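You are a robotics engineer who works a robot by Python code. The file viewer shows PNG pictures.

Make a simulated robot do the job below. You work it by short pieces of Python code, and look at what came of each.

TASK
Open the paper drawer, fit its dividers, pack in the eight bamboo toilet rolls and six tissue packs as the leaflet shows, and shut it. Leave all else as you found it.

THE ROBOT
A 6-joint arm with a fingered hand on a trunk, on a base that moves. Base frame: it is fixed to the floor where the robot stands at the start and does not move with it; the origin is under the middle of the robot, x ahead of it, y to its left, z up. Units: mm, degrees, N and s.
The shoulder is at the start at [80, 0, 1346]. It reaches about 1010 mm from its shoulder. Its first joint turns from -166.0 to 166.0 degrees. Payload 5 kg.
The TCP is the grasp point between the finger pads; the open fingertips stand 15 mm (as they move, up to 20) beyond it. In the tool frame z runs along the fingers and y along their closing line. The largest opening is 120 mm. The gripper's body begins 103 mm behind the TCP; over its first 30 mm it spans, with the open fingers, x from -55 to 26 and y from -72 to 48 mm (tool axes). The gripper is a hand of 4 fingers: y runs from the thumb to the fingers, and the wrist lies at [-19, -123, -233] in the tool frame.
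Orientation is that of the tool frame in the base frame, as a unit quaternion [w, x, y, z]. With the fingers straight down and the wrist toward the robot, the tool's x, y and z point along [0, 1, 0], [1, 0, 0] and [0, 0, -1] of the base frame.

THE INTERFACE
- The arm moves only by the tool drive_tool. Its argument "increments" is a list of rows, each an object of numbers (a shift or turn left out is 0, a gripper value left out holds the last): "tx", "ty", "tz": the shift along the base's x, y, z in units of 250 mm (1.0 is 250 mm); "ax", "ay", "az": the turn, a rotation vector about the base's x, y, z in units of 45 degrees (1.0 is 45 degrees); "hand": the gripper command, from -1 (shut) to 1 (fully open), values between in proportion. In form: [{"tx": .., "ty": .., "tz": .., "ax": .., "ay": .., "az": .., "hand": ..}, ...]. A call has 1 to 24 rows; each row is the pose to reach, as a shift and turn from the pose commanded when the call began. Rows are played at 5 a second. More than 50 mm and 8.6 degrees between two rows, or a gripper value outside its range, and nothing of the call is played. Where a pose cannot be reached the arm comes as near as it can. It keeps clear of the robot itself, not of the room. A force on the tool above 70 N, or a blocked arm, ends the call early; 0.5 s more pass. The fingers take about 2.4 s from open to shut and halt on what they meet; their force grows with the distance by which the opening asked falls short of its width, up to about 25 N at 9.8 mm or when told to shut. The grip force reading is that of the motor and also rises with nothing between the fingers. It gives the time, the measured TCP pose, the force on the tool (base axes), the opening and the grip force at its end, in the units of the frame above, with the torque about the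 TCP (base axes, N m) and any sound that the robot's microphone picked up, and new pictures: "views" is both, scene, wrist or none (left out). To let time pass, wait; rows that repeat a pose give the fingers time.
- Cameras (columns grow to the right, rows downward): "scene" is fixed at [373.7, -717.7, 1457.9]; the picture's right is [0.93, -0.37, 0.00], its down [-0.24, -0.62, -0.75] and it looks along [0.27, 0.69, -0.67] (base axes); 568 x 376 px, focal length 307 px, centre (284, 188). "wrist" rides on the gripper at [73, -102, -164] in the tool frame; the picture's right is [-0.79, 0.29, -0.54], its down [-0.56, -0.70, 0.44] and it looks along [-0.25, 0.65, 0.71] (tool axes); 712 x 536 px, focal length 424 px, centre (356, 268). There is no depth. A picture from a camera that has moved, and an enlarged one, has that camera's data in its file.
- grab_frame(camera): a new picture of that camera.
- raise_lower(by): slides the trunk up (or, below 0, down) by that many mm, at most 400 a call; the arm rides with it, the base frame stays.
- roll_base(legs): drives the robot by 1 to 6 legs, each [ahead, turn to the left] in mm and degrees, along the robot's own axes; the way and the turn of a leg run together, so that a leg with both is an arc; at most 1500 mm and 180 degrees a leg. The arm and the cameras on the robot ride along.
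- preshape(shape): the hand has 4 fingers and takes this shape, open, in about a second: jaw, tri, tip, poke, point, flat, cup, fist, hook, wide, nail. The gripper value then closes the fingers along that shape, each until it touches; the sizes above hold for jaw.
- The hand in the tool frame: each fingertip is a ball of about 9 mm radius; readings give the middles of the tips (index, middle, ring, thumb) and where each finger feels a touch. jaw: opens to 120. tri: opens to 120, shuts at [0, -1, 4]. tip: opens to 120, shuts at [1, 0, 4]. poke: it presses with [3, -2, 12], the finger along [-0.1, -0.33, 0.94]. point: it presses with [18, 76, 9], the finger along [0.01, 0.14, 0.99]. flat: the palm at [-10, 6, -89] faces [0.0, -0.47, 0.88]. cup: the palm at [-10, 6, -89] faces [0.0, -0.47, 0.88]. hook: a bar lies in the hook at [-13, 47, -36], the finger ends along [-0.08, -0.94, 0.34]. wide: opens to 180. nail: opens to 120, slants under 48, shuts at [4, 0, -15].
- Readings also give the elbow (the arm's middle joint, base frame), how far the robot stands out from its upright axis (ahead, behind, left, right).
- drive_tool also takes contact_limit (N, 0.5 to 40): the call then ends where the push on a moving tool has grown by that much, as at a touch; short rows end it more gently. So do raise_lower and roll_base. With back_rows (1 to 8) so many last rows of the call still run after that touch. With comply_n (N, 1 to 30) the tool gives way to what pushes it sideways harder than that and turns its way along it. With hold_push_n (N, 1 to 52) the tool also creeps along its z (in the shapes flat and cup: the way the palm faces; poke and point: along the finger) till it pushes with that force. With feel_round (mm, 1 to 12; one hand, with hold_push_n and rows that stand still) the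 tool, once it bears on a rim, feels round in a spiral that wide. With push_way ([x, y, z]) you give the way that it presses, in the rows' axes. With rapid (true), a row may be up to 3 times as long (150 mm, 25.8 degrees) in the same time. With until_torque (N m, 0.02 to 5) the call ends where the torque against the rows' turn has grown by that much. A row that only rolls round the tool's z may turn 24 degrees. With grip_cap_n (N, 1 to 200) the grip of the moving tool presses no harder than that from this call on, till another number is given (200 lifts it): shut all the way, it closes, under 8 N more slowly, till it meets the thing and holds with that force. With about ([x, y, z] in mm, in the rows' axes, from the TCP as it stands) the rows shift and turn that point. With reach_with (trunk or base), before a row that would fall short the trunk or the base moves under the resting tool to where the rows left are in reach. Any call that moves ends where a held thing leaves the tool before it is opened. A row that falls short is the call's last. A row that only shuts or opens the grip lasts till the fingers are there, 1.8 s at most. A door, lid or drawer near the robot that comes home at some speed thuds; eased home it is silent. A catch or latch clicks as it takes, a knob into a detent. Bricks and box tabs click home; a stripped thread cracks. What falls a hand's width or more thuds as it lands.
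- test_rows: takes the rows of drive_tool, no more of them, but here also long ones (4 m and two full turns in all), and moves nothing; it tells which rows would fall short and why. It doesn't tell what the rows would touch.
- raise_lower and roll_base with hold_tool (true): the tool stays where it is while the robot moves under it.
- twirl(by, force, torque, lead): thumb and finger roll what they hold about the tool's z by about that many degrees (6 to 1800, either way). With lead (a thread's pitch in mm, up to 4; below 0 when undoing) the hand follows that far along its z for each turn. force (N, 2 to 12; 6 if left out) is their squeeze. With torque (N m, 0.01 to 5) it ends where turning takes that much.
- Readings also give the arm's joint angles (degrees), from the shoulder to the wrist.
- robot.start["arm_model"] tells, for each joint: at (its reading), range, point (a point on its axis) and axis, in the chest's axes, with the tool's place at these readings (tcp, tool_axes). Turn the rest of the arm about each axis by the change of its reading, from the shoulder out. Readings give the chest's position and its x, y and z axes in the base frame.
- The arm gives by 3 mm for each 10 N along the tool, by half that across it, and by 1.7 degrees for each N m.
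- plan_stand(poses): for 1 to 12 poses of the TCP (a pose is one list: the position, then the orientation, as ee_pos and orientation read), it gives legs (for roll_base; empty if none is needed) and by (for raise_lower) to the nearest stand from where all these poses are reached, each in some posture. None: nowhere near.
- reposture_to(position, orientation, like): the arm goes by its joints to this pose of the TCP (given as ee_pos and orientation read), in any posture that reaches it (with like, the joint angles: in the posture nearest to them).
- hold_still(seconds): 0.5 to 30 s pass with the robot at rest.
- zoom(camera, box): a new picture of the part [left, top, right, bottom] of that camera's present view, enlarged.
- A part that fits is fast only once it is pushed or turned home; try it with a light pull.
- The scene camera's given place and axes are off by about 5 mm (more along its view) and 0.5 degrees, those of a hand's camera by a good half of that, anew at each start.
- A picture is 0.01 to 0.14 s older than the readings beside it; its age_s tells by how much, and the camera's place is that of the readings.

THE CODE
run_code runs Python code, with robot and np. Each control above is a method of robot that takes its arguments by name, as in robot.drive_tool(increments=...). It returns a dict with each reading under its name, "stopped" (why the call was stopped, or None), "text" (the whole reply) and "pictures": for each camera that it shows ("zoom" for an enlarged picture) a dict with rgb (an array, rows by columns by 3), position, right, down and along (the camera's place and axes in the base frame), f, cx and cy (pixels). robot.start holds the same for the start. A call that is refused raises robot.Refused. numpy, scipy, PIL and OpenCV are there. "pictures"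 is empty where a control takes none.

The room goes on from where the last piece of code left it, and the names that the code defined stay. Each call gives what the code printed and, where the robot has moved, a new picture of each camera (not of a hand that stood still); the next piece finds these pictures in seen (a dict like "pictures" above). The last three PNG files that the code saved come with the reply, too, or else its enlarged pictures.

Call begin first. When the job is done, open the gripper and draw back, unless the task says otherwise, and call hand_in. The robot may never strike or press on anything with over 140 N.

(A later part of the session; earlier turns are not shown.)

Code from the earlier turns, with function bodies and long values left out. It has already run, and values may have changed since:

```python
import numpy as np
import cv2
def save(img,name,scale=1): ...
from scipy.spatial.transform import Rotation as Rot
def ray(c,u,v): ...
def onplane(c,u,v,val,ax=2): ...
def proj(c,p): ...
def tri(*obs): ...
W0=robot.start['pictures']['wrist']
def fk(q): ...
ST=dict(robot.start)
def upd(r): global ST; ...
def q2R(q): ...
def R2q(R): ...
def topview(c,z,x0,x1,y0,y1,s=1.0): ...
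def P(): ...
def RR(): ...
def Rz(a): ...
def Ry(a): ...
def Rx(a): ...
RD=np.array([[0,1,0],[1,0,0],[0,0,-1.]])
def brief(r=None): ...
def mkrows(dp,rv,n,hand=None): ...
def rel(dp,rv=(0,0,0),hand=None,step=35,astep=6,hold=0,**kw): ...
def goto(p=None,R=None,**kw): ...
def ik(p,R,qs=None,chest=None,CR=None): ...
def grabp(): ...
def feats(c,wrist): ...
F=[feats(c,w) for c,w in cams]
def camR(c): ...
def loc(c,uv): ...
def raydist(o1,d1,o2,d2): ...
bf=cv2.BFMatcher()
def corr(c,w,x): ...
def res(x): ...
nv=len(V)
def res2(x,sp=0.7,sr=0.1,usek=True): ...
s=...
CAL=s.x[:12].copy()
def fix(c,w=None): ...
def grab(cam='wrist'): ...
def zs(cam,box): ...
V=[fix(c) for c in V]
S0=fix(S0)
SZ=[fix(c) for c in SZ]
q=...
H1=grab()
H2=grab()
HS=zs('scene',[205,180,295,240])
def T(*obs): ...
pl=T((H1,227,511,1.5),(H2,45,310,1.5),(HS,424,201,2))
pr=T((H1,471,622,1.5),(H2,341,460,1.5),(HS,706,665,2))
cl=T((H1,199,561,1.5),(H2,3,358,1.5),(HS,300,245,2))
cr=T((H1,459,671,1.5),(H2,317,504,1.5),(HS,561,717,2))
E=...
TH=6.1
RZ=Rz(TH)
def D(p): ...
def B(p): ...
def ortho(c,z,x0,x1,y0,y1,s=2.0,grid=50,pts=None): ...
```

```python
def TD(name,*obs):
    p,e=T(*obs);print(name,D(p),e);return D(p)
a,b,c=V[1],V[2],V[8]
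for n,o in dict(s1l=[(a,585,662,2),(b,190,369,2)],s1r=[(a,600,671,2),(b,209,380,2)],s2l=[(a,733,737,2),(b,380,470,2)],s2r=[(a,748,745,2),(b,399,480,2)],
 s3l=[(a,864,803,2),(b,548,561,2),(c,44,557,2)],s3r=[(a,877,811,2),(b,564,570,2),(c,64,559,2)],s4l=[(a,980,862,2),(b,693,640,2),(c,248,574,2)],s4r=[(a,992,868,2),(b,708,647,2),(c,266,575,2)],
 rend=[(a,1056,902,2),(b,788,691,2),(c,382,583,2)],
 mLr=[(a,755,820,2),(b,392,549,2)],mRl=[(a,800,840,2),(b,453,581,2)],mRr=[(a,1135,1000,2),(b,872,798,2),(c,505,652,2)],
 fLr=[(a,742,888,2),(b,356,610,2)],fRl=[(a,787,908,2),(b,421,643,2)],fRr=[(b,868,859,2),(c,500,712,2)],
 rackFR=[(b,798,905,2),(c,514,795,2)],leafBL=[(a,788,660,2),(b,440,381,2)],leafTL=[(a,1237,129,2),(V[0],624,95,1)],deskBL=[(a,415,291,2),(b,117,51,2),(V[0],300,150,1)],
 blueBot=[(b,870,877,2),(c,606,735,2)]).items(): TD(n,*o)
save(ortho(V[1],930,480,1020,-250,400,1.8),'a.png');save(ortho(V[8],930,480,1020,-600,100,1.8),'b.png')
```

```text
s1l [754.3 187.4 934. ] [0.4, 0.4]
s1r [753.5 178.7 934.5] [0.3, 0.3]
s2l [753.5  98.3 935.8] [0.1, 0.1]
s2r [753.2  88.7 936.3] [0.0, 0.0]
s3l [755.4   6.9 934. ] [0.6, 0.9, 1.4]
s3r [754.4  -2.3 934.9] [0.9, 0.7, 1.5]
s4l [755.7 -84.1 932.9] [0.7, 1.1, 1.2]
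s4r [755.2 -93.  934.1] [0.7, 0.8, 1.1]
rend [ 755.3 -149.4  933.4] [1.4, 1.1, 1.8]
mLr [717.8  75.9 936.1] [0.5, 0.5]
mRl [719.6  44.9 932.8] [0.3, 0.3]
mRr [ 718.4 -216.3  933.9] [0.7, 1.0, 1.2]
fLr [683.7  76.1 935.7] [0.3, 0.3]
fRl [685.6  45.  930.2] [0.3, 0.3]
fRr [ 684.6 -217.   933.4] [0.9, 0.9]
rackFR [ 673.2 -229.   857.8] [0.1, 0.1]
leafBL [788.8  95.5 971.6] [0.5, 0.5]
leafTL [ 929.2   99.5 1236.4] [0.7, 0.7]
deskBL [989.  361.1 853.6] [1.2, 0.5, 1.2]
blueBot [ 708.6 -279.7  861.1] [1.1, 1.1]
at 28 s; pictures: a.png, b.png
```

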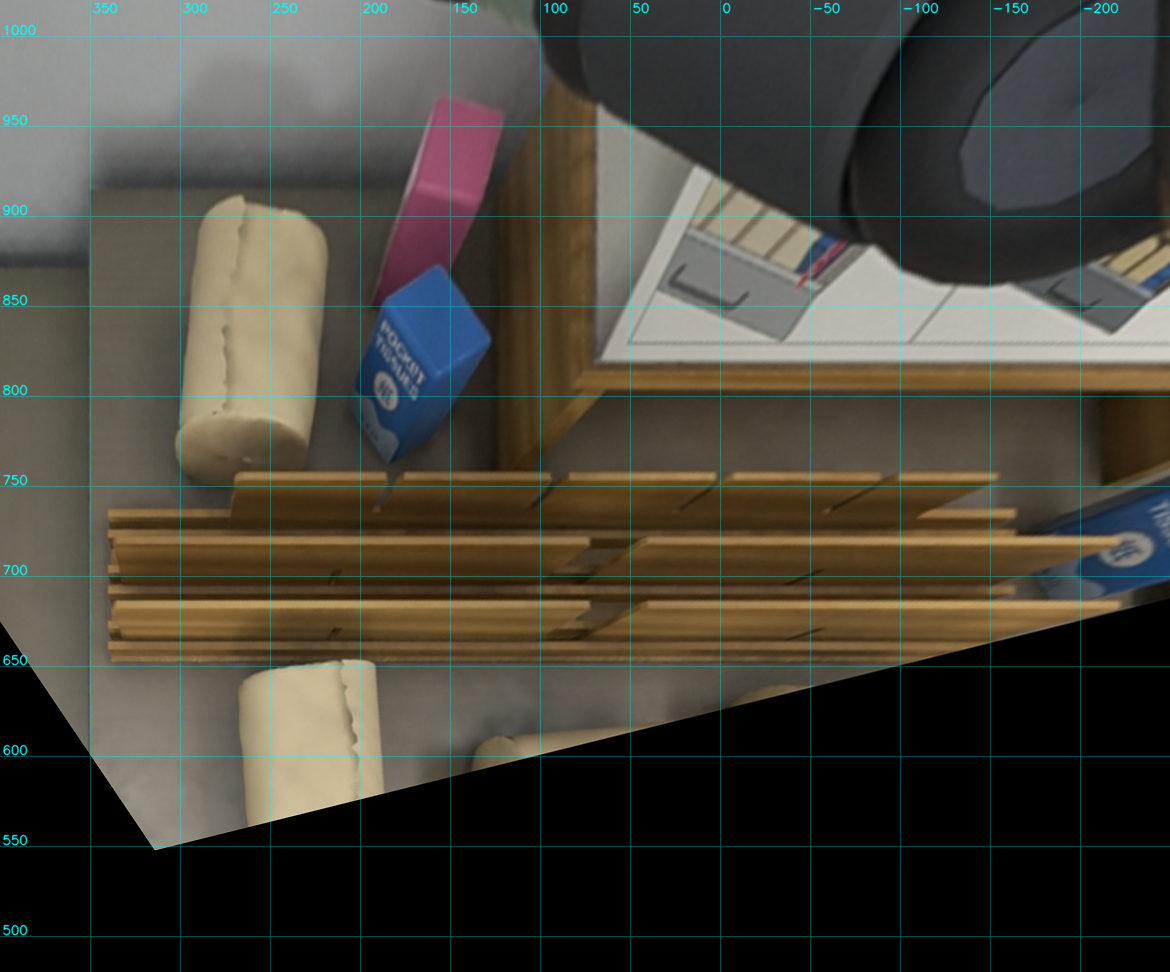

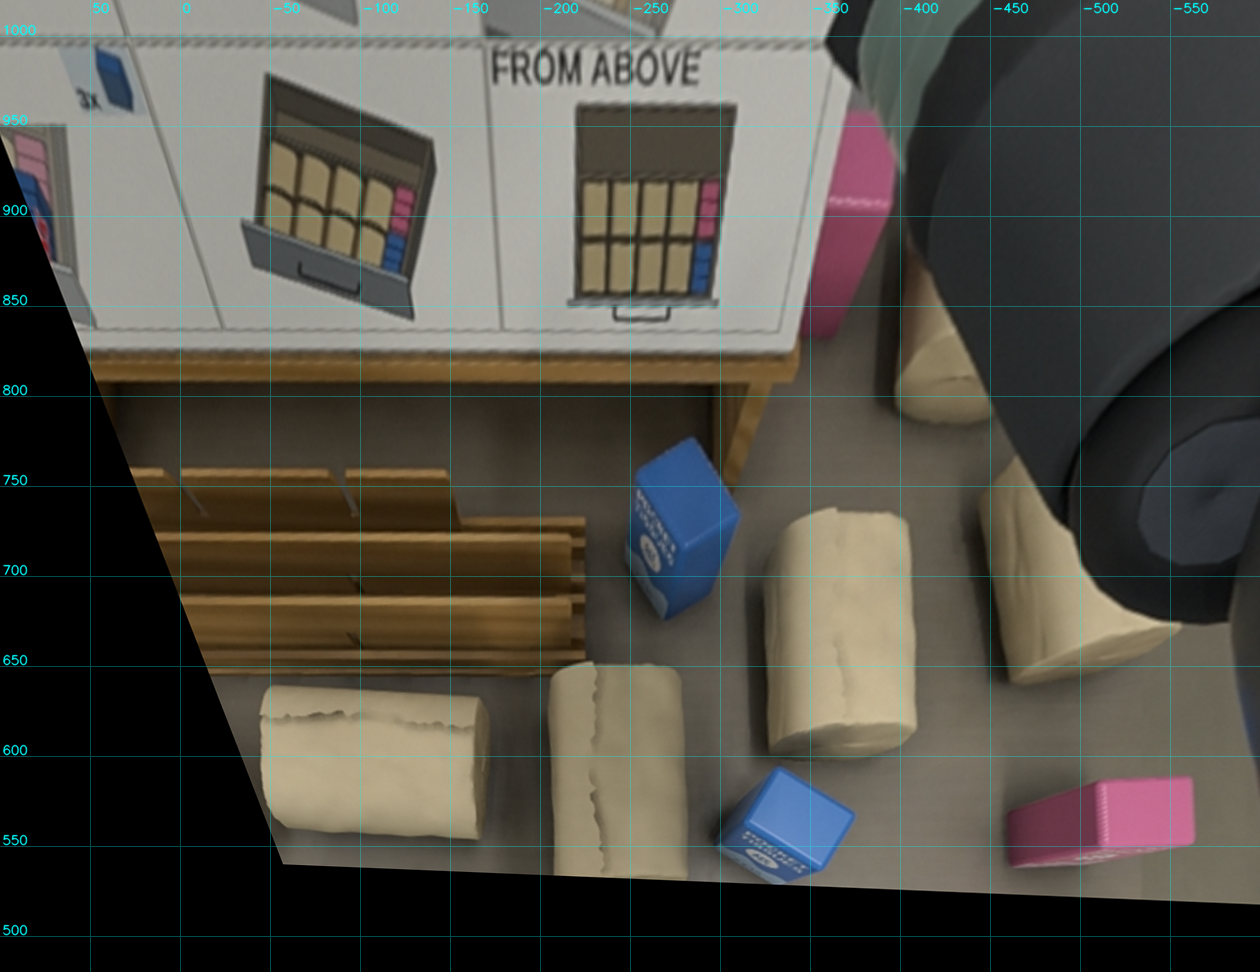

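```python
TH=6.1
RT=RZ@RD   # fingers down, square to the desk
def path(wps,hand=None,step=35,astep=6,**kw):
    # wps: list of (p,R) in the base frame, passed through in one or more calls
    p,R=P(),RR();seq=[]
    for p2,R2 in wps:
        p2=p if p2 is None else np.array(p2,float);R2=R if R2 is None else R2
        rv=Rot.from_matrix(R2@R.T).as_rotvec()
        n=max(1,int(np.ceil(max(np.linalg.norm(p2-p)/step,np.degrees(np.linalg.norm(rv))/astep))))
        for i in range(1,n+1): seq.append((p+(p2-p)*i/n,Rot.from_rotvec(rv*i/n).as_matrix()@R))
        p,R=p2,R2
    p,R=P(),RR()
    for k in range(0,len(seq),24):
        rows=[]
        for p2,R2 in seq[k:k+24]:
            rows+=mkrows(p2-p,np.degrees(Rot.from_matrix(R2@R.T).as_rotvec()),1,hand)
        r=upd(robot.drive_tool(increments=rows,**kw))
        if r['stopped']: break
        p,R=p2,R2
    return r
sh=np.array([80,0,0])
wp=[((500,-200,1130),RD)]+[(sh+Rz(a)@np.array([480,0,1130]),Rz(a-e)@RD) for a,e in [(-40,0),(-60,10),(-80,25),(-100,40),(-110,50)]]
q=None
for p,R in wp:
    q,e,pts=ik(p,R,q);print(p,q,round(e,1),pts[3],pts[5])
for z in (150,200,250): print(z,onplane(S0,110,302,z),onplane(S0,207,330,z))
```

```text
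(500, -200, 1130) [  36.3    9.1    0.   126.4   21.5 -103.2  -25.3] 0.0 [ 162.7  -61.8 1148. ] [ 377.2 -219.4 1363. ]
[ 447.7 -308.5 1130. ] [ 43.    7.6   0.  128.3   1.8 -99.   -2.1] 0.0 [ 147.9  -64.3 1145.6] [ 341.1 -244.4 1363. ]
[ 320.  -415.7 1130. ] [ 59.6   7.4   0.  128.7  -6.3 -99.4   7.3] 0.0 [ 126.2  -79.4 1145.2] [ 259.8 -306.9 1363. ]
[ 163.4 -472.7 1130. ] [  74.5    8.2    0.   127.6  -18.2 -102.1   21.2] 0.0 [ 105.9  -93.7 1146.4] [ 176.4 -349.  1363. ]
[  -3.4 -472.7 1130. ] [  90.3   10.2    0.   124.8  -28.7 -106.8   34.3] 0.0 [  79.7 -111.1 1150. ] [  78.3 -378.9 1363. ]
[ -84.2 -451.1 1130. ] [  98.1   12.     0.   122.1  -34.6 -110.7   42.5] 0.0 [  62.9 -122.8 1153.9] [  24.6 -390.8 1363. ]
150 [-113.2  230.   150. ] [275.5 -59.6 150. ]
200 [-94.7 193.7 200. ] [279.2 -84.9 200. ]
250 [-76.1 157.3 250. ] [ 282.9 -110.2  250. ]
at 28 s; pictures: none, as the robot has not moved
```

```python
path(wp[:4],hand=1);brief();a=grab()
path(wp[4:],hand=1);brief();b=grab()
save(a['rgb'],'a.png')
print([onplane(b,u,v,0) for u,v in [(356,268),(600,100),(500,500),(100,300)]])
```

```text
t 33.0 pos [161.3, -473.9, 1129.3] F [-0.9, -0.2, 0.5] T [0.03, 0.03, 0.03] gap 0.1 grip 0.1 q [74.8, 8.3, 0.0, 127.2, -17.9, -101.9, 21.3] elb [106.8, -92.9, 1150.8]  
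   > joints allow a turn about the tool's z of: [30.0, -90.0]
t 35.6 pos [-81.1, -451.2, 1128.2] F [1.0, 0.3, 0.2] T [0.02, 0.0, 0.01] gap 0.1 grip 0.1 q [97.8, 11.9, 0.0, 121.7, -34.5, -110.5, 43.5] elb [64.9, -121.1, 1155.2]  
   > joints allow a turn about the tool's z of: [10.0, -80.0]
[array([-1214.3,  -470.2,     0. ]), array([-6557.5,   -45.4,     0. ]), array([-993.5,  582.7,    0. ]), array([-361.8, -876.9,    0. ])]
at 36 s; pictures: scene, wrist, a.png
```

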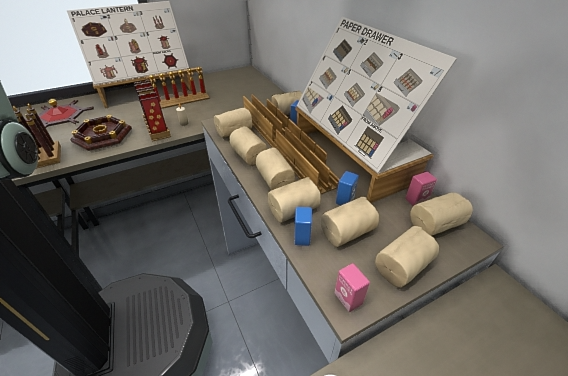

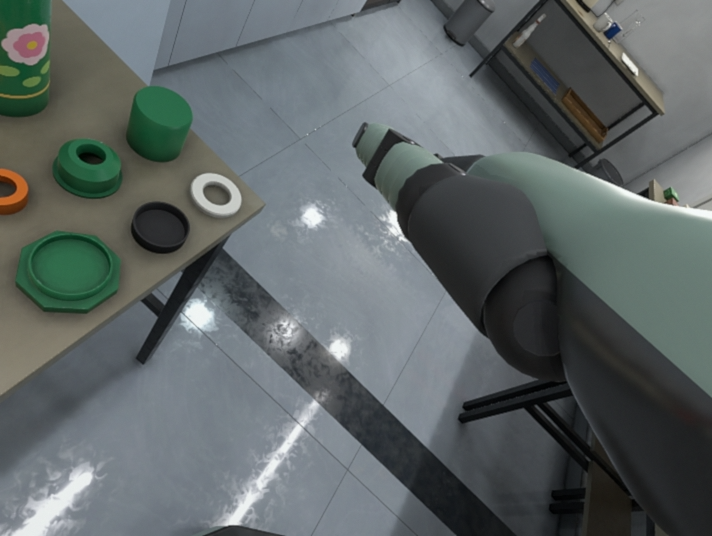

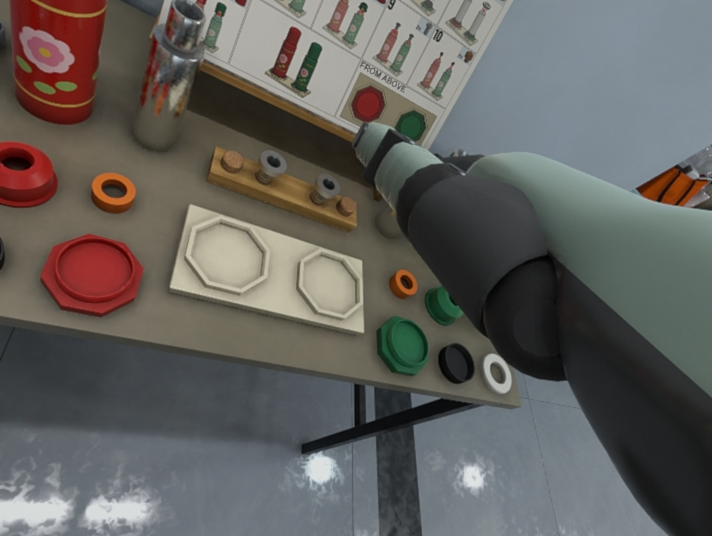

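```python
path(wp[:-1][::-1],hand=1);brief()
r=upd(robot.preshape(shape='jaw'))
goto((480,-330,1150),RD,hand=1);brief()
def gap2h(g): return float(np.clip(g/60-1,-1,1))
def setgap(g,n=1,**kw): return upd(robot.drive_tool(increments=[{'hand':gap2h(g)}]*n,**kw))
def handzoom(sz=170,off=(0,-20,-50)):
    c=proj(S0,P()+RR()@np.array(off));d=np.linalg.norm(P()-S0['position']);h=sz*S0['f']/d
    b=np.array([c[0]-h*1.5,c[1]-h,c[0]+h*1.5,c[1]+h]);b=np.clip(b,0,[568,376,568,376])
    return zs('scene',b)
def planeview(c,o,ex,ey,x0,x1,y0,y1,s=3.0,grid=20):
    # picture of the plane o+x*ex+y*ey ; x to the right, y downward
    xs=x0+(np.arange(int((x1-x0)*s))+.5)/s;ys=y0+(np.arange(int((y1-y0)*s))+.5)/s
    X,Y=np.meshgrid(xs,ys);Pw=np.array(o)+X[...,None]*np.array(ex)+Y[...,None]*np.array(ey)
    uv=proj(c,Pw).astype(np.float32)
    im=cv2.remap(c['rgb'],uv[...,0]-0.5,uv[...,1]-0.5,cv2.INTER_CUBIC)
    if grid:
        ov=im.copy()
        gx=np.arange(np.ceil(x0/grid)*grid,x1,grid);gy=np.arange(np.ceil(y0/grid)*grid,y1,grid)
        for x in gx: u=int(round((x-x0)*s));cv2.line(ov,(u,0),(u,im.shape[0]),(0,255,255),1)
        for y in gy: v=int(round((y-y0)*s));cv2.line(ov,(0,v),(im.shape[1],v),(0,255,255),1)
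        im=cv2.addWeighted(im,0.7,ov,0.3,0)
        for x in gx: cv2.putText(im,str(int(x)),(int((x-x0)*s)+2,12),0,0.4,(0,255,255),1,cv2.LINE_AA)
        for y in gy: cv2.putText(im,str(int(y)),(2,int((y-y0)*s)-2),0,0.4,(0,255,255),1,cv2.LINE_AA)
    return im
# turn the hand so that the scene camera sees it squarely from its side
goto((480,-330,1150),Rz(-15)@Rx(-35)@RD,hand=1);brief()
ims=[]
for g in (120,85,45,10):
    r=setgap(g,2);print(g,r['finger_gap'],r['fingertips'])
    c=handzoom(150);R=RR();ims.append(planeview(c,P()-14*R[:,0],R[:,1],R[:,2],-140,100,-190,30,2.6))
print(RR().T@(S0['position']-P()))
save(np.vstack([np.hstack(ims[:2]),np.hstack(ims[2:])]),'b.png')
```

```text
t 42.1 pos [498.5, -198.6, 1129.4] F [1.2, -0.4, -0.3] T [0.0, -0.01, 0.0] gap 0.1 grip 0.0 q [36.3, 8.8, 0.0, 126.5, 21.3, -103.1, -25.9] elb [160.3, -60.6, 1148.7]  
   > joints allow a turn about the tool's z of: [80.0, -30.0]
t 44.4 pos [481.3, -330.3, 1148.4] F [-0.7, 0.6, 0.4] T [-0.02, 0.0, 0.0] gap 119.0 grip 0.0 q [51.2, 19.7, 0.0, 114.2, 29.0, -106.4, -36.0] elb [189.8, -136.5, 1175.5]  
   > joints allow a turn about the tool's z of: [100.0, -20.0]
t 46.4 pos [480.3, -329.3, 1153.1] F [1.2, -1.0, -0.6] T [-0.01, 0.0, 0.0] gap 119.0 grip 0.1 q [30.5, 7.6, 0.0, 126.7, -16.3, -87.6, -33.9] elb [162.8, -47.0, 1144.6]  
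   > joints allow a turn about the tool's z of: [110.0, -50.0]
120 119.0 [[8.2, 67.6, 4.2], [-13.4, 69.0, 4.9], [-36.0, 68.5, -0.4], [0.4, -69.3, 1.6]]
85 83.8 [[8.4, 50.5, 5.7], [-14.8, 52.0, 5.6], [-34.6, 52.8, 0.3], [0.5, -52.3, 3.2]]
45 45.2 [[8.7, 31.8, 5.0], [-13.7, 32.4, 4.5], [-34.8, 31.5, -0.4], [0.8, -33.1, 3.6]]
10 9.9 [[8.0, 12.8, 4.7], [-14.3, 13.6, 4.8], [-34.8, 15.2, -0.5], [0.0, -15.3, 2.4]]
[-511.6   -3.1  -19.2]
at 52 s; pictures: scene, wrist, b.png
```

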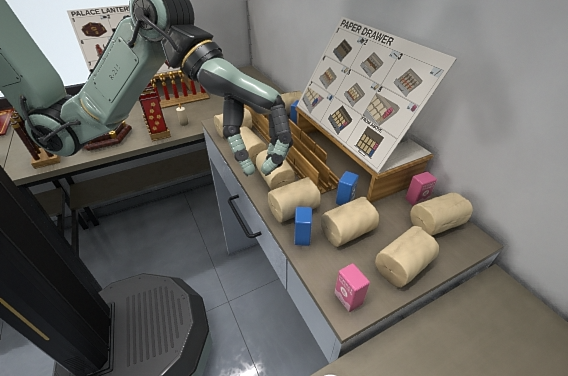

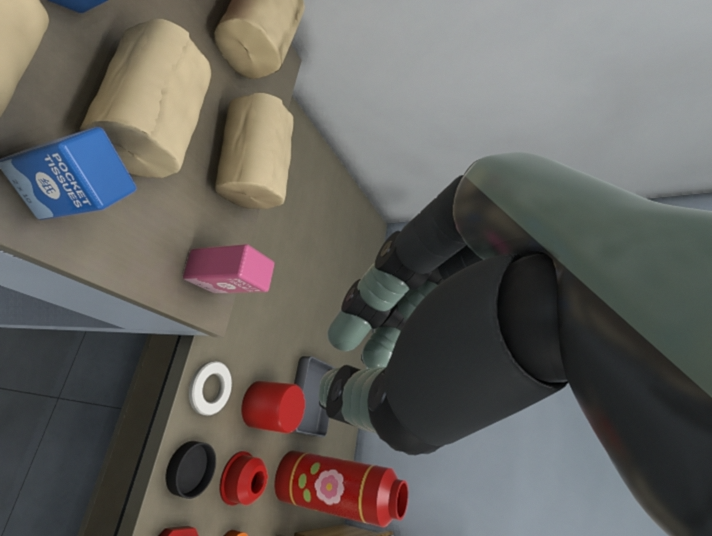

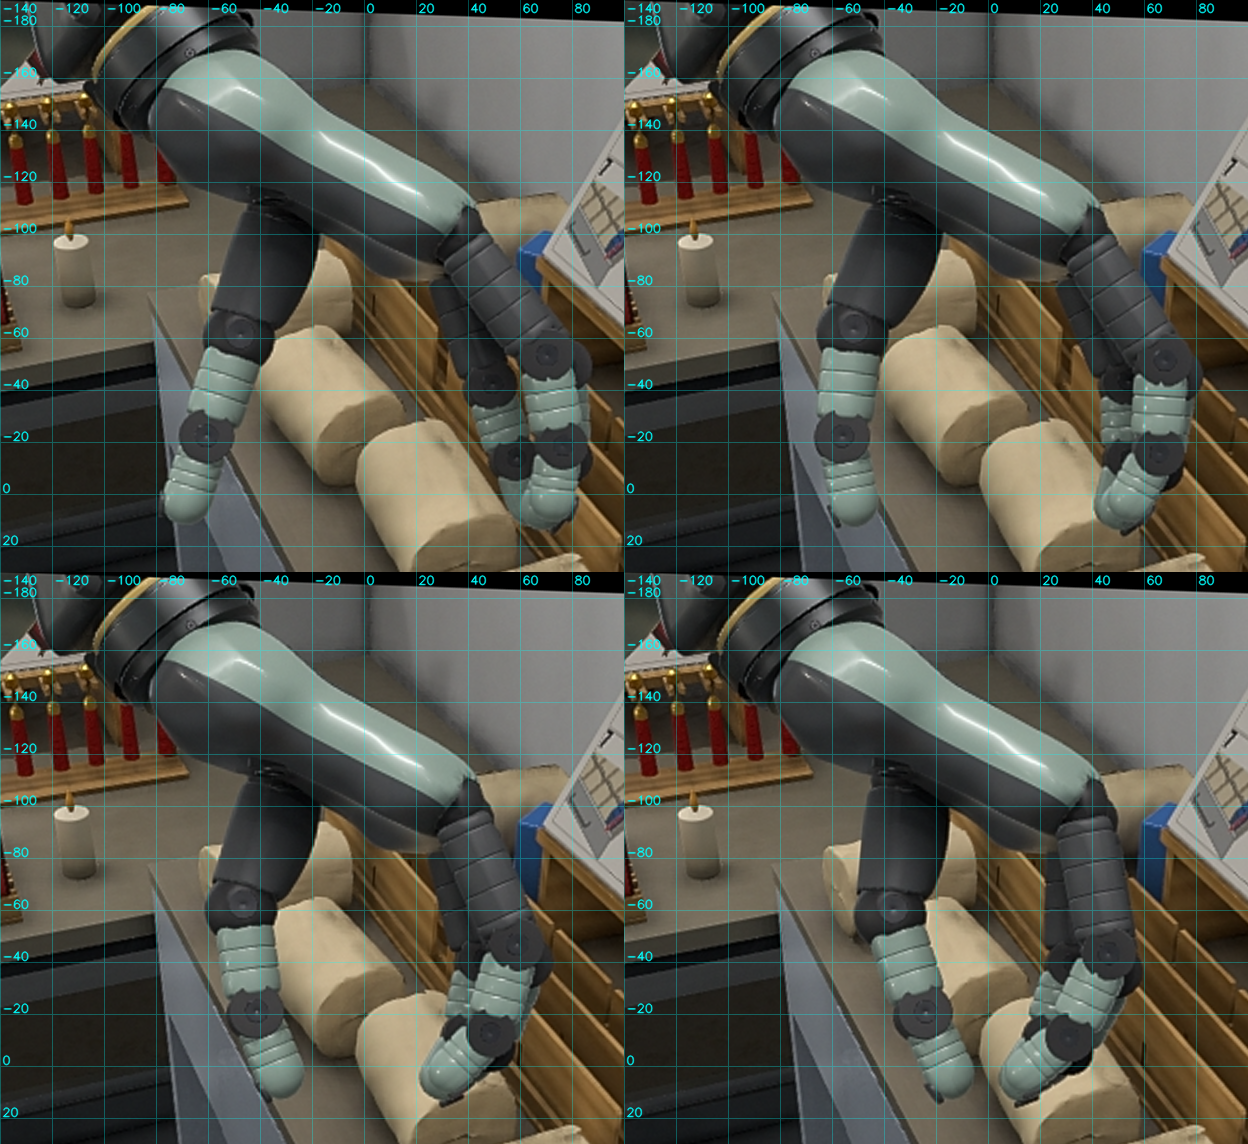

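```python
goto((540,-150,1130),RD,hand=1);brief()
r=upd(robot.roll_base(legs=[[0,6.2],[-300,0]]));print(r['text'])
r=upd(robot.preshape(shape='flat'))
print(ik(B((520,-200,1170)),RT))
```

```text
t 53.6 pos [537.5, -150.5, 1129.2] F [-0.2, -0.6, 0.0] T [0.02, 0.02, 0.0] gap 113.6 grip 0.1 q [27.0, 9.7, 0.0, 125.2, 16.2, -100.5, -19.1] elb [173.9, -48.1, 1148.5]  
   > joints allow a turn about the tool's z of: [80.0, -40.0]
clock: 56.8
ee_pos: [251.6, -123.2, 1131.7]
orientation: [0.001, 0.666, 0.746, 0.002]
wrist_force: [0.0, -0.1, -0.2]
ft_torque: [-0.01, -0.01, 0.01]
finger_gap: 113.0
grip_force: 0.2
shape: jaw
fingertips: [[8.3, 68.0, 4.2], [-13.9, 68.9, 4.6], [-36.2, 69.9, -0.3], [0.3, -69.5, 2.0]]
joint angles: [27.2, 9.8, 0.0, 125.2, 16.3, -100.6, -19.1]
elbow: [-115.5, -63.8, 1150.9]
trunk travel left (down, up): [-824.0, 16.0]
robot x, y, heading: [-301.3, -29.9, 6.5]
stands out: [628.0, 296.0, 338.0, 338.0]
chest position: [-300.3, -32.8, 1545.2]
chest axes: [[0.9936, 0.1126, 0.0013], [-0.1126, 0.9936, 0.0], [-0.0013, -0.0002, 1.0]]
(array([ 19.9,  47.9,   0. ,  66. ,  11.8, -78.8, -18.2]), 7.160287263617686e-13, array([[-218.5,  -24. , 1649.5],
       [-218.5,  -24. , 1544.5],
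       [-130.2,  -45. , 1462.7],
       [ 100.7, -100.2, 1300.4],
       [ 212.6, -126.9, 1309.2],
       [ 418.1, -175.9, 1403. ],
       [ 460. , -171.5, 1347.1]]))
at 58 s; pictures: scene, wrist
```

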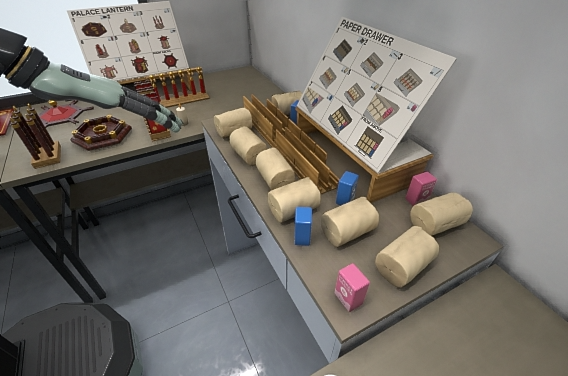

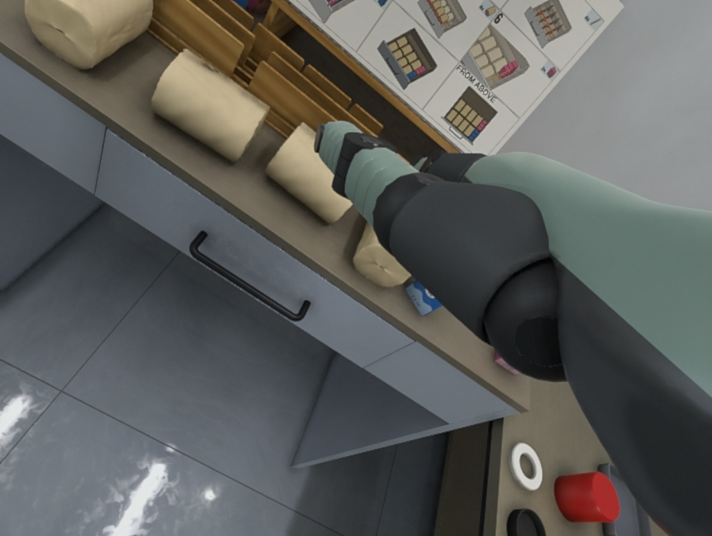

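```python
LM=[];LD=[]
for i in range(nv):
    for j in range(i+1,nv):
        for a_,b_ in bf.knnMatch(F[i][1],F[j][1],k=2):
            if a_.distance<0.65*b_.distance:
                u=F[i][0][a_.queryIdx];v=F[j][0][a_.trainIdx]
                if np.linalg.norm(np.cross(ray(V[i],*u)[1],ray(V[j],*v)[1]))<0.3: continue
                p,e=tri((V[i],*u),(V[j],*v))
                if max(e)<0.8 and D(p)[0]>780 and p[2]>970: LM+=[p,p];LD+=[F[i][1][a_.queryIdx],F[j][1][a_.trainIdx]]
LM=np.array(LM);LD=np.array(LD);print(len(LM))
def check(c):
    uv,d=feats(c,1);ms=[m for m in bf.match(d,LD) if m.distance<220]
    e=np.array([uv[m.queryIdx]-proj(c,LM[m.trainIdx]) for m in ms]);ok=np.linalg.norm(e,axis=1)<12
    print('landmarks',ok.sum(),'median px error',np.median(e[ok],0))
goto(B((520,-200,1170)),RT,hand=1);brief();c=grab();check(c)
RH=RZ@Ry(-60)@RD
for sx,cz in [(-300,1545),(-300,1400),(-300,1300)]:
  q=None
  for x in (400,466,300,160):
    q,e,pts=ik(B((x,-110,772)),RH,q,chest=(-300.3,-32.8,cz));print(cz,x,q,round(e,1),D(pts[3]))
```

```text
1090
t 60.1 pos [539.8, -144.0, 1170.9] F [0.2, 0.5, 0.5] T [0.02, -0.02, 0.01] gap 0.0 grip 0.1 q [20.0, 48.5, 0.0, 65.3, 11.8, -79.1, -18.0] elb [104.1, -100.8, 1302.5]  
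   > joints allow a turn about the tool's z of: [90.0, -40.0]
landmarks 178 median px error [1.6 0.2]
1545 400 [ 17.8  23.4   0.   11.9 -19.2  49.7   9.6] 69.0 [ -34.2  -59.4 1186.6]
1545 466 [ 14.7  28.    0.   11.9 -16.   41.4   8.4] 93.4 [  -4.3  -55.9 1203.4]
1545 300 [ 25.   16.4   0.   11.9 -26.1  62.4  11.2] 41.6 [ -83.9  -63.8 1165.3]
1545 160 [ 46.5   7.8   0.   11.9 -46.4  79.   13.7] 19.4 [-157.7  -67.5 1146.7]
1400 400 [  20.1   12.8    0.    41.6  152.4  -46.5 -157.7] 0.0 [-102.1  -43.6 1011.4]
1400 466 [  17.    30.6    0.    11.9  160.1  -55.1 -166.8] 6.8 [   7.9  -69.3 1069. ]
1400 300 [  28.3   23.3    0.     2.   151.   -84.  -167. ] 41.2 [ -48.8  -92.5 1041.2]
1400 160 [  49.    14.7    0.     2.   132.  -100.5 -166. ] 64.2 [-129.3 -105.9 1015.9]
1300 400 [  20.2    2.8    0.    74.4  134.2  -27.9 -135.2] 0.0 [-167.   -20.2  895.2]
1300 466 [  17.3   12.7    0.    61.6  142.4  -28.2 -143.7] 0.0 [-100.3  -37.4  911.3]
1300 300 [  26.9  -10.2    0.    87.9  124.9  -32.7 -126.2] 0.0 [-253.    15.   892.5]
1300 160 [  47.7  -25.3    0.    98.9  112.9  -52.4 -117.1] 0.0 [-316.8  102.1  915.5]
at 60 s; pictures: scene, wrist
```

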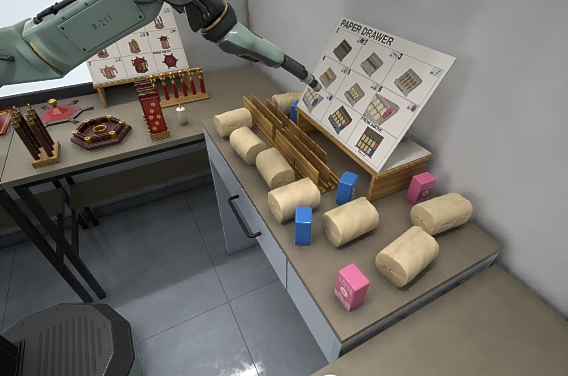

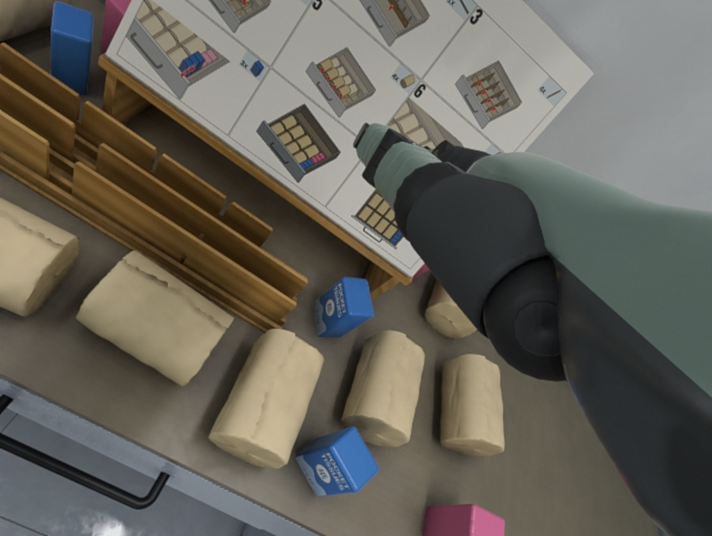

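```python
for al in (55,60):
 RH=RZ@Ry(-al)@RD
 for cz in (1330,1380):
  q=np.array([20,0,0,60,-30,40,10.])
  for x in (466,400,300,200,130):
    q,e,pts=ik(B((x,-105,772)),RH,q,chest=(-300.3,-32.8,cz));print(al,cz,x,q,round(e,1),D(pts[3]))
```

```text
55 1330 466 [ 16.6  13.3   0.   59.5 -41.3  25.   39.1] 0.0 [-96.1 -37.  942.6]
55 1330 400 [ 19.3   3.2   0.   72.6 -50.8  24.8  48.7] 0.0 [-164.1  -20.3  925.6]
55 1330 300 [ 25.8 -10.    0.   86.4 -60.2  29.6  57.6] 0.0 [-251.6   13.6  922.3]
55 1330 200 [ 38.  -21.4   0.   95.2 -67.4  41.3  62.5] 0.0 [-311.4   68.3  936.8]
55 1330 130 [ 54.1 -27.7   0.   98.9 -74.4  56.7  65.8] 0.0 [-314.2  124.7  951.7]
55 1380 466 [ 16.6  19.    0.   41.3 -28.8  35.3  24.7] 0.0 [ -60.2  -47.4 1007.4]
55 1380 400 [ 19.3   7.    0.   58.6 -37.6  32.2  33.8] 0.0 [-139.   -28.9  980.6]
55 1380 300 [ 25.8  -6.8   0.   74.3 -48.6  34.9  43.9] 0.0 [-231.4    4.   971.1]
55 1380 200 [ 38.  -18.1   0.   83.7 -59.4  45.1  51.6] 0.0 [-293.7   54.6  981.1]
55 1380 130 [ 54.1 -24.2   0.   87.5 -69.7  59.2  56.9] 0.0 [-300.5  106.   992.9]
60 1330 466 [ 16.6  15.    0.   52.7 -30.4  33.3  28.2] 0.0 [-85.1 -40.4 946.7]
60 1330 400 [ 19.4   4.4   0.   67.  -38.   31.7  36.1] 0.0 [-156.1  -23.2  927. ]
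60 1330 300 [ 25.9  -8.9   0.   81.4 -47.9  35.3  45.5] 0.0 [-244.9   10.5  921.8]
60 1330 200 [ 38.3 -20.2   0.   90.3 -57.9  46.   53.4] 0.0 [-304.7   63.9  934.6]
60 1330 130 [ 54.6 -26.4   0.   93.9 -67.4  60.7  59.2] 0.0 [-307.8  118.5  948.1]
60 1380 466 [ 16.6  23.9   0.   27.9 -22.1  47.8  17.3] 0.0 [ -30.2  -56.4 1023.2]
60 1380 400 [ 19.4   9.3   0.   51.  -29.6  41.1  25.6] 0.0 [-124.   -34.3  984.4]
60 1380 300 [ 25.9  -5.1   0.   68.2 -39.7  42.1  35. ] 0.0 [-220.5   -1.2  971. ]
60 1380 200 [ 38.3 -16.5   0.   77.9 -51.7  51.   44. ] 0.0 [-284.1   47.8  978.6]
60 1380 130 [ 54.6 -22.4   0.   81.8 -63.5  64.1  50.9] 0.0 [-292.3   96.8  989. ]
at 60 s; pictures: none, as the robot has not moved
```

```python
RH=RZ@Ry(-58)@RD
goto(B((280,-105,1100)),RT,hand=1)
upd(robot.preshape(shape='jaw'))
upd(robot.raise_lower(by=-185));brief()
goto(B((280,-105,860)),RT,hand=gap2h(45));brief()
pt=B((320,-105,800))
q,e,pts=ik(pt,RH,np.array([25,0,0,70,-40,40,35.]));print(q,e)
r=upd(robot.reposture_to(position=pt.tolist(),orientation=R2q(RH),like=q.tolist()));brief()
print(ST['chest position'])
```

```text
t 65.9 pos [287.0, -74.9, 915.3] F [-0.6, -0.5, 0.5] T [0.03, -0.03, 0.0] gap 118.3 grip 0.1 q [18.5, 8.9, 0.0, 119.5, 10.7, -92.1, -14.1] elb [-117.4, -45.4, 966.1]  
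t 66.8 pos [289.5, -74.6, 859.4] F [-0.1, -0.4, 0.7] T [0.01, 0.0, -0.03] gap 82.6 grip 0.1 q [18.6, 5.9, 0.0, 113.2, 11.2, -83.6, -16.3] elb [-136.1, -42.8, 960.3]  
   > joints allow a turn about the tool's z of: [90.0, -80.0]
[ 24.3  -6.9   0.   80.2 -49.5  32.1  47. ] 5.082964834264388e-13
t 71.9 pos [329.1, -70.8, 800.0] F [0.3, -0.1, -0.1] T [0.01, -0.02, 0.0] gap 44.9 grip 0.1 q [24.2, -7.0, 0.0, 80.2, -48.7, 32.1, 46.0] elb [-232.1, -19.1, 953.6]  
[-299.0, -33.5, 1362.6]
at 72 s; pictures: scene, wrist
```

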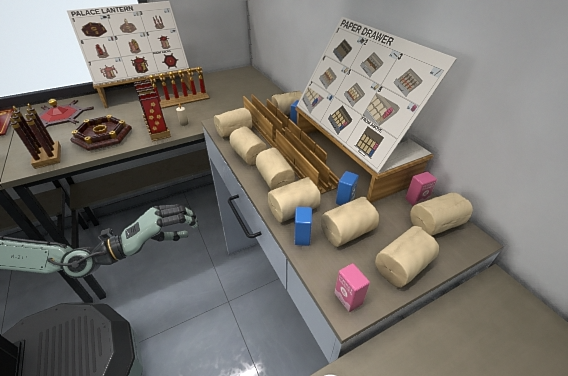

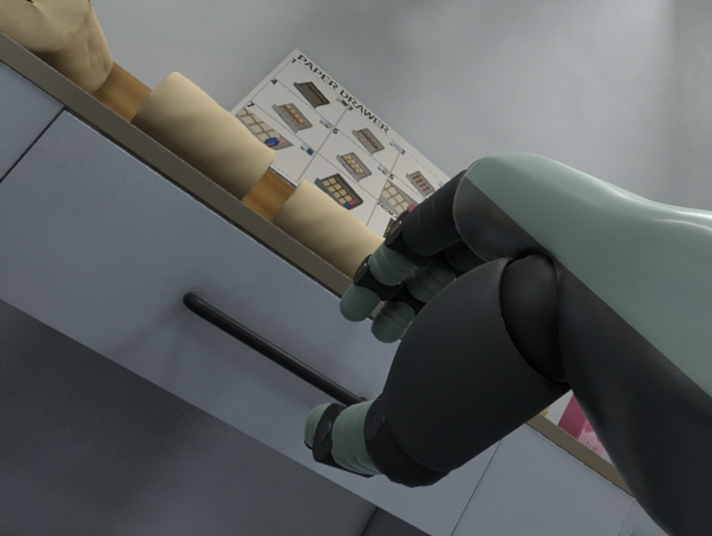

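```python
c=fix(seen['wrist'])
print(proj(c,B((467,-28,772))),proj(c,B((467,-205,772))),proj(c,B((502,-27,772))))
print(D(onplane(c,64,110,0)) if 0 else '')
def ond(c,u,v,val,ax):
    o,d=ray(c,u,v);o=D(o);d=D(d);return o+d*(val-o[ax])/d[ax]
print('front TL',ond(c,64,110,502,0),'TR',ond(c,524,424,502,0),'desk edge',ond(c,0,32,502,0),'bottom',ond(c,0,299,502,0))
G=B((466,-106,772.5))
goto(G-50*RH[:,2],RH,hand=gap2h(42));brief()
goto(G,RH,contact_limit=6,step=12);brief();print(D(P()))
save(handzoom(110,(0,0,-20))['rgb'],'a.png',1.5)
```

```text
[191.4 299.9] [374.6 412.9] [193.1 296.5]

front TL [502.  130.6 839.2] TR [ 502.  -378.8  840. ] desk edge [502. 194. 860.] bottom [502.   82.9 698.1]
t 73.2 pos [431.2, -59.3, 798.0] F [-0.4, -0.7, -0.6] T [0.01, -0.04, 0.04] gap 42.0 grip 0.1 q [18.4, 7.5, 0.0, 63.7, -38.9, 29.8, 37.1] elb [-129.1, -45.1, 962.8]  
   > joints allow a turn about the tool's z of: [20.0, -160.0]
t 75.9 pos [475.1, -56.8, 774.2] F [0.3, 0.0, -0.6] T [-0.03, 0.0, 0.0] gap 42.1 grip 0.1 q [16.8, 16.8, 0.0, 46.6, -29.0, 35.1, 25.9] elb [-66.7, -50.9, 981.0]  
   > joints allow a turn about the tool's z of: [150.0, -160.0]
[ 466.4 -107.   774.2]
at 76 s; pictures: scene, wrist, a.png
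```

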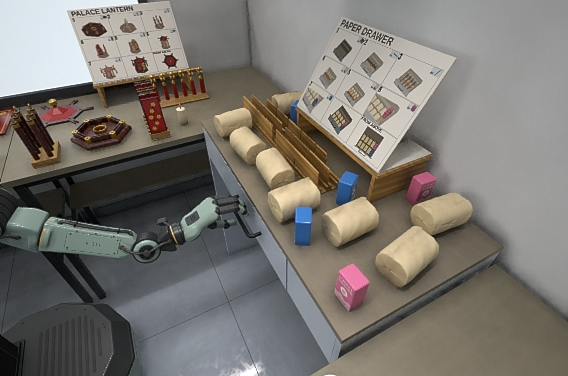

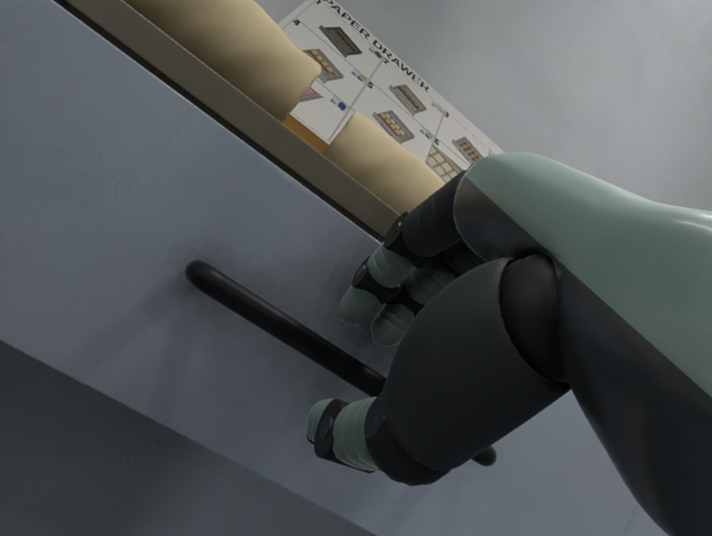

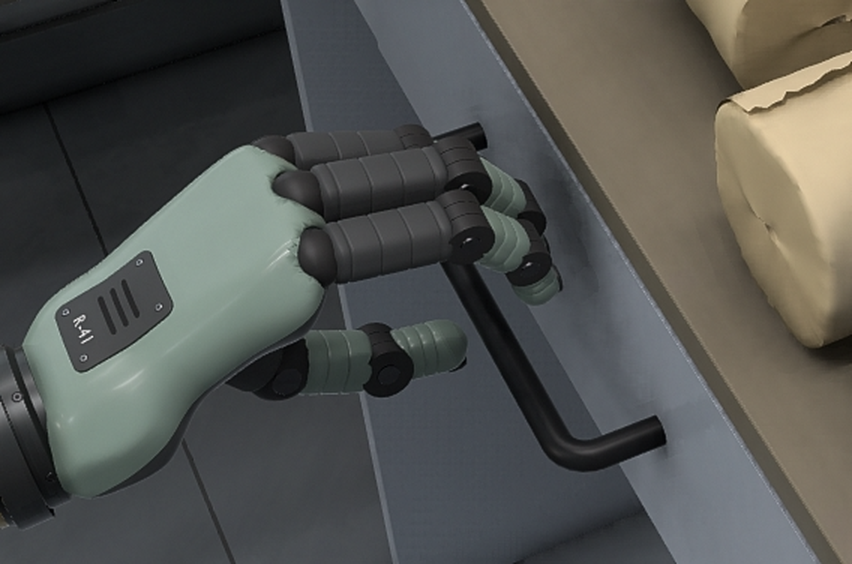

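```python
goto(B((468,-107,771.5)),RH,contact_limit=6)
r=setgap(0,1);brief();print(r['fingertips'])
r=rel(B((-30,0,0)),step=5,comply_n=6,contact_limit=30);brief();print(D(P()),r['fingertips'])
save(handzoom(110,(0,0,-20))['rgb'],'a.png',1.5)
```

```text
t 78.5 pos [477.9, -56.7, 771.5] F [4.2, -0.3, 0.2] T [-0.12, -0.04, 0.05] gap 7.5 grip 25.5 q [16.6, 18.1, 0.0, 43.7, -27.4, 36.9, 23.8] elb [-56.6, -52.0, 987.5]  
   > mean force: [0.58, -0.01, 0.37]
   > touch: [[8.4, 4.5, 1.9], [-14.7, 4.7, 2.4], [-36.2, 4.7, 0.1], [0.9, -7.0, 0.2]]
   > joints allow a turn about the tool's z of: [150.0, -160.0]
[[8.0, 9.5, 5.2], [-14.7, 11.9, 4.1], [-35.4, 12.0, 0.3], [0.0, -14.2, 3.0]]
t 80.1 pos [449.0, -59.3, 769.7] F [3.7, 1.1, -0.6] T [-0.1, -0.01, 0.05] gap 6.1 grip 24.8 q [17.9, 12.5, 0.0, 52.2, -31.7, 34.8, 27.9] elb [-94.9, -49.4, 971.5]  
   > touch: [[8.0, 5.0, 1.4], [-13.7, 5.2, 1.2], [-35.3, 5.5, -0.1], [0.6, -7.0, 0.6]]
   > joints allow a turn about the tool's z of: [150.0, -160.0]
[ 440.2 -106.7  769.7] [[7.2, 10.0, 4.2], [-14.0, 11.0, 5.1], [-34.7, 12.3, 0.6], [-0.1, -13.1, 3.0]]
at 80 s; pictures: scene, wrist, a.png
```

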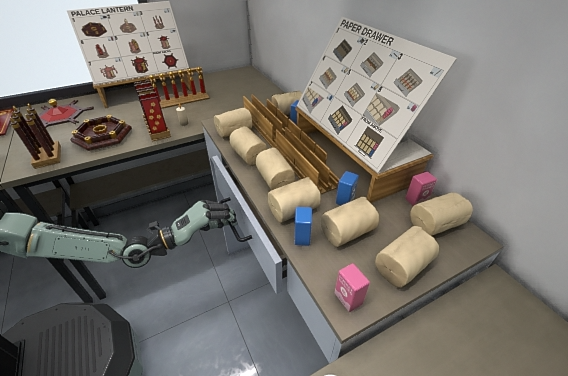

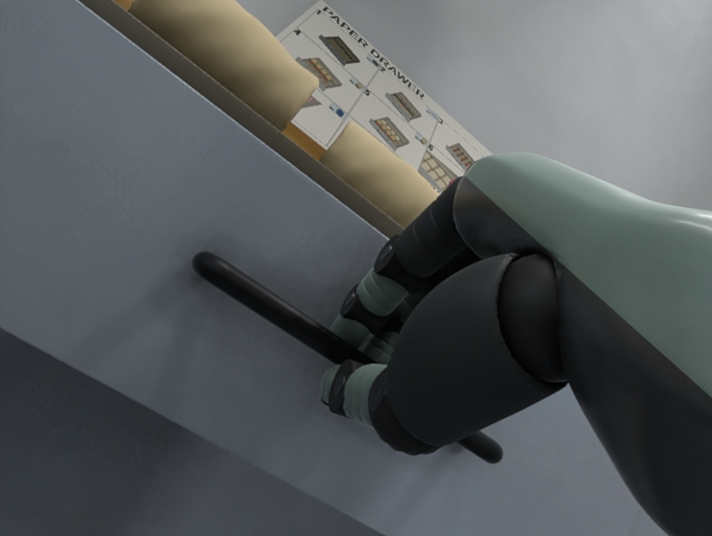

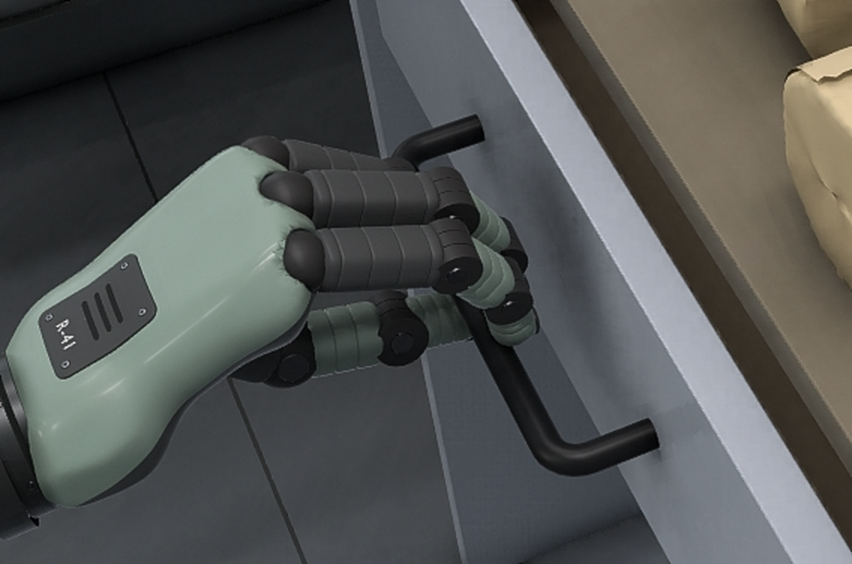

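```python
print(robot.test_rows(increments=mkrows(B((-330,0,0)),(0,0,0),11))['text'])
for i in range(3):
    r=rel(B((-100,0,0)),step=10,comply_n=6,contact_limit=9);brief();print(D(P()))
    if r['stopped']: break
```

```text
would fall short: row 8, 9, 10, 11 (row 8: the arm would meet the robot's body; short by 21.0 mm and 0.0 degrees; another posture of the arm reaches the last pose; with reach_with the robot looks for a place from which the rows are in reach)
fingertips at the last pose, as now bent (base frame): [[128.0, -87.0, 778.0], [131.0, -108.0, 779.0], [129.0, -129.0, 782.0], [115.0, -95.0, 759.0]]
t 84.5 pos [348.3, -69.0, 770.5] F [3.3, 0.9, -0.5] T [-0.13, -0.02, 0.07] gap 6.1 grip 24.9 q [23.3, -2.5, 0.0, 70.8, -42.7, 34.9, 38.7] elb [-197.7, -30.5, 949.0]  
   > touch: [[7.0, 5.1, 2.0], [-13.4, 5.3, 1.9], [-34.8, 4.5, 0.2], [0.1, -6.3, 0.5]]
   > joints allow a turn about the tool's z of: [20.0, -160.0]
[ 339.  -105.6  770.5]
t 88.9 pos [249.8, -80.3, 769.6] F [4.0, 1.2, -0.7] T [-0.12, -0.01, 0.06] gap 5.8 grip 24.9 q [32.9, -14.6, 0.0, 82.0, -53.0, 42.2, 47.2] elb [-278.4, 4.3, 956.1]  
   > touch: [[7.5, 4.6, 2.6], [-14.0, 5.1, 1.3], [-35.2, 4.5, -0.6], [0.9, -7.3, 0.4]]
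   > joints allow a turn about the tool's z of: [10.0, -160.0]
[ 239.9 -106.4  769.6]
t 90.2 pos [230.0, -83.9, 770.3] F [3.3, -0.2, -0.1] T [-0.14, -0.05, 0.05] gap 5.8 grip 25.3 q [35.7, -16.8, 0.0, 83.7, -55.2, 44.5, 48.7] elb [-292.3, 17.5, 960.3]  
   > touch: [[6.4, 5.0, 2.6], [-14.3, 5.5, 2.2], [-35.0, 4.7, 0.6], [0.2, -5.5, 0.9]]
   > out of reach, approached as far as the arm can: row 3 (row 3: the arm would meet the robot's body; short by 10.0 mm and 0.0 degrees)
   > joints allow a turn about the tool's z of: [0.0, -160.0]
[ 219.8 -107.9  770.3]
at 90 s; pictures: scene, wrist
```

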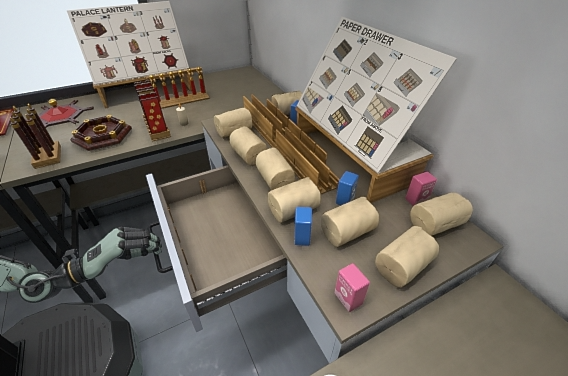

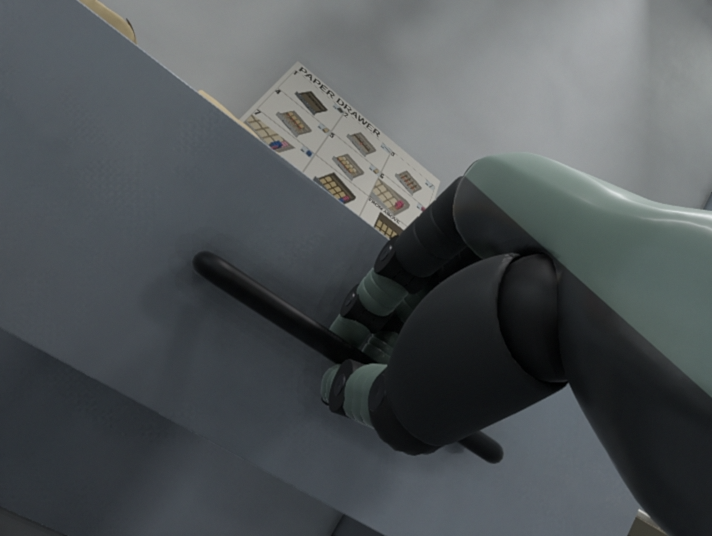

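```python
r=upd(robot.roll_base(legs=[[-150,0]],hold_tool=True));brief();print(D(P()),r['robot x, y, heading'])
if not r['stopped']:
    r=rel(B((-130,0,0)),step=8,comply_n=6,contact_limit=6);brief();print(D(P()))
```

```text
t 93.7 pos [226.9, -83.7, 770.1] F [4.7, -0.3, -0.5] T [-0.13, -0.01, 0.05] gap 5.7 grip 25.0 q [21.2, 1.4, 0.0, 66.5, -39.6, 33.9, 35.7] elb [-321.8, -53.7, 952.6]  
   > touch: [[7.9, 5.6, 1.4], [-13.9, 5.6, 2.6], [-35.5, 5.4, -0.2], [0.0, -6.8, 1.4]]
[ 216.7 -107.3  770.1] [-446.4, -52.0, 6.7]
t 97.1 pos [167.2, -90.8, 768.8] F [4.8, 0.9, 0.1] T [-0.09, 0.0, 0.03] gap 5.8 grip 24.9 q [25.6, -6.6, 0.0, 75.1, -46.3, 36.4, 41.3] elb [-378.8, -39.6, 948.3] STOP stopped in row 10: the force on the tool changed by as much as was asked; the commanded pose now lies on the row's line, as far along as the tool got
   > touch: [[6.6, 5.1, 1.7], [-13.5, 4.8, 0.8], [-35.7, 4.5, -1.3], [-0.7, -6.1, 0.2]]
   > joints allow a turn about the tool's z of: [20.0, -160.0]
   > stopped in row 10: the force on the tool changed by as much as was asked; the commanded pose now lies on the row's line, as far along as the tool got
[ 156.6 -108.1  768.8]
at 97 s; pictures: scene, wrist
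```

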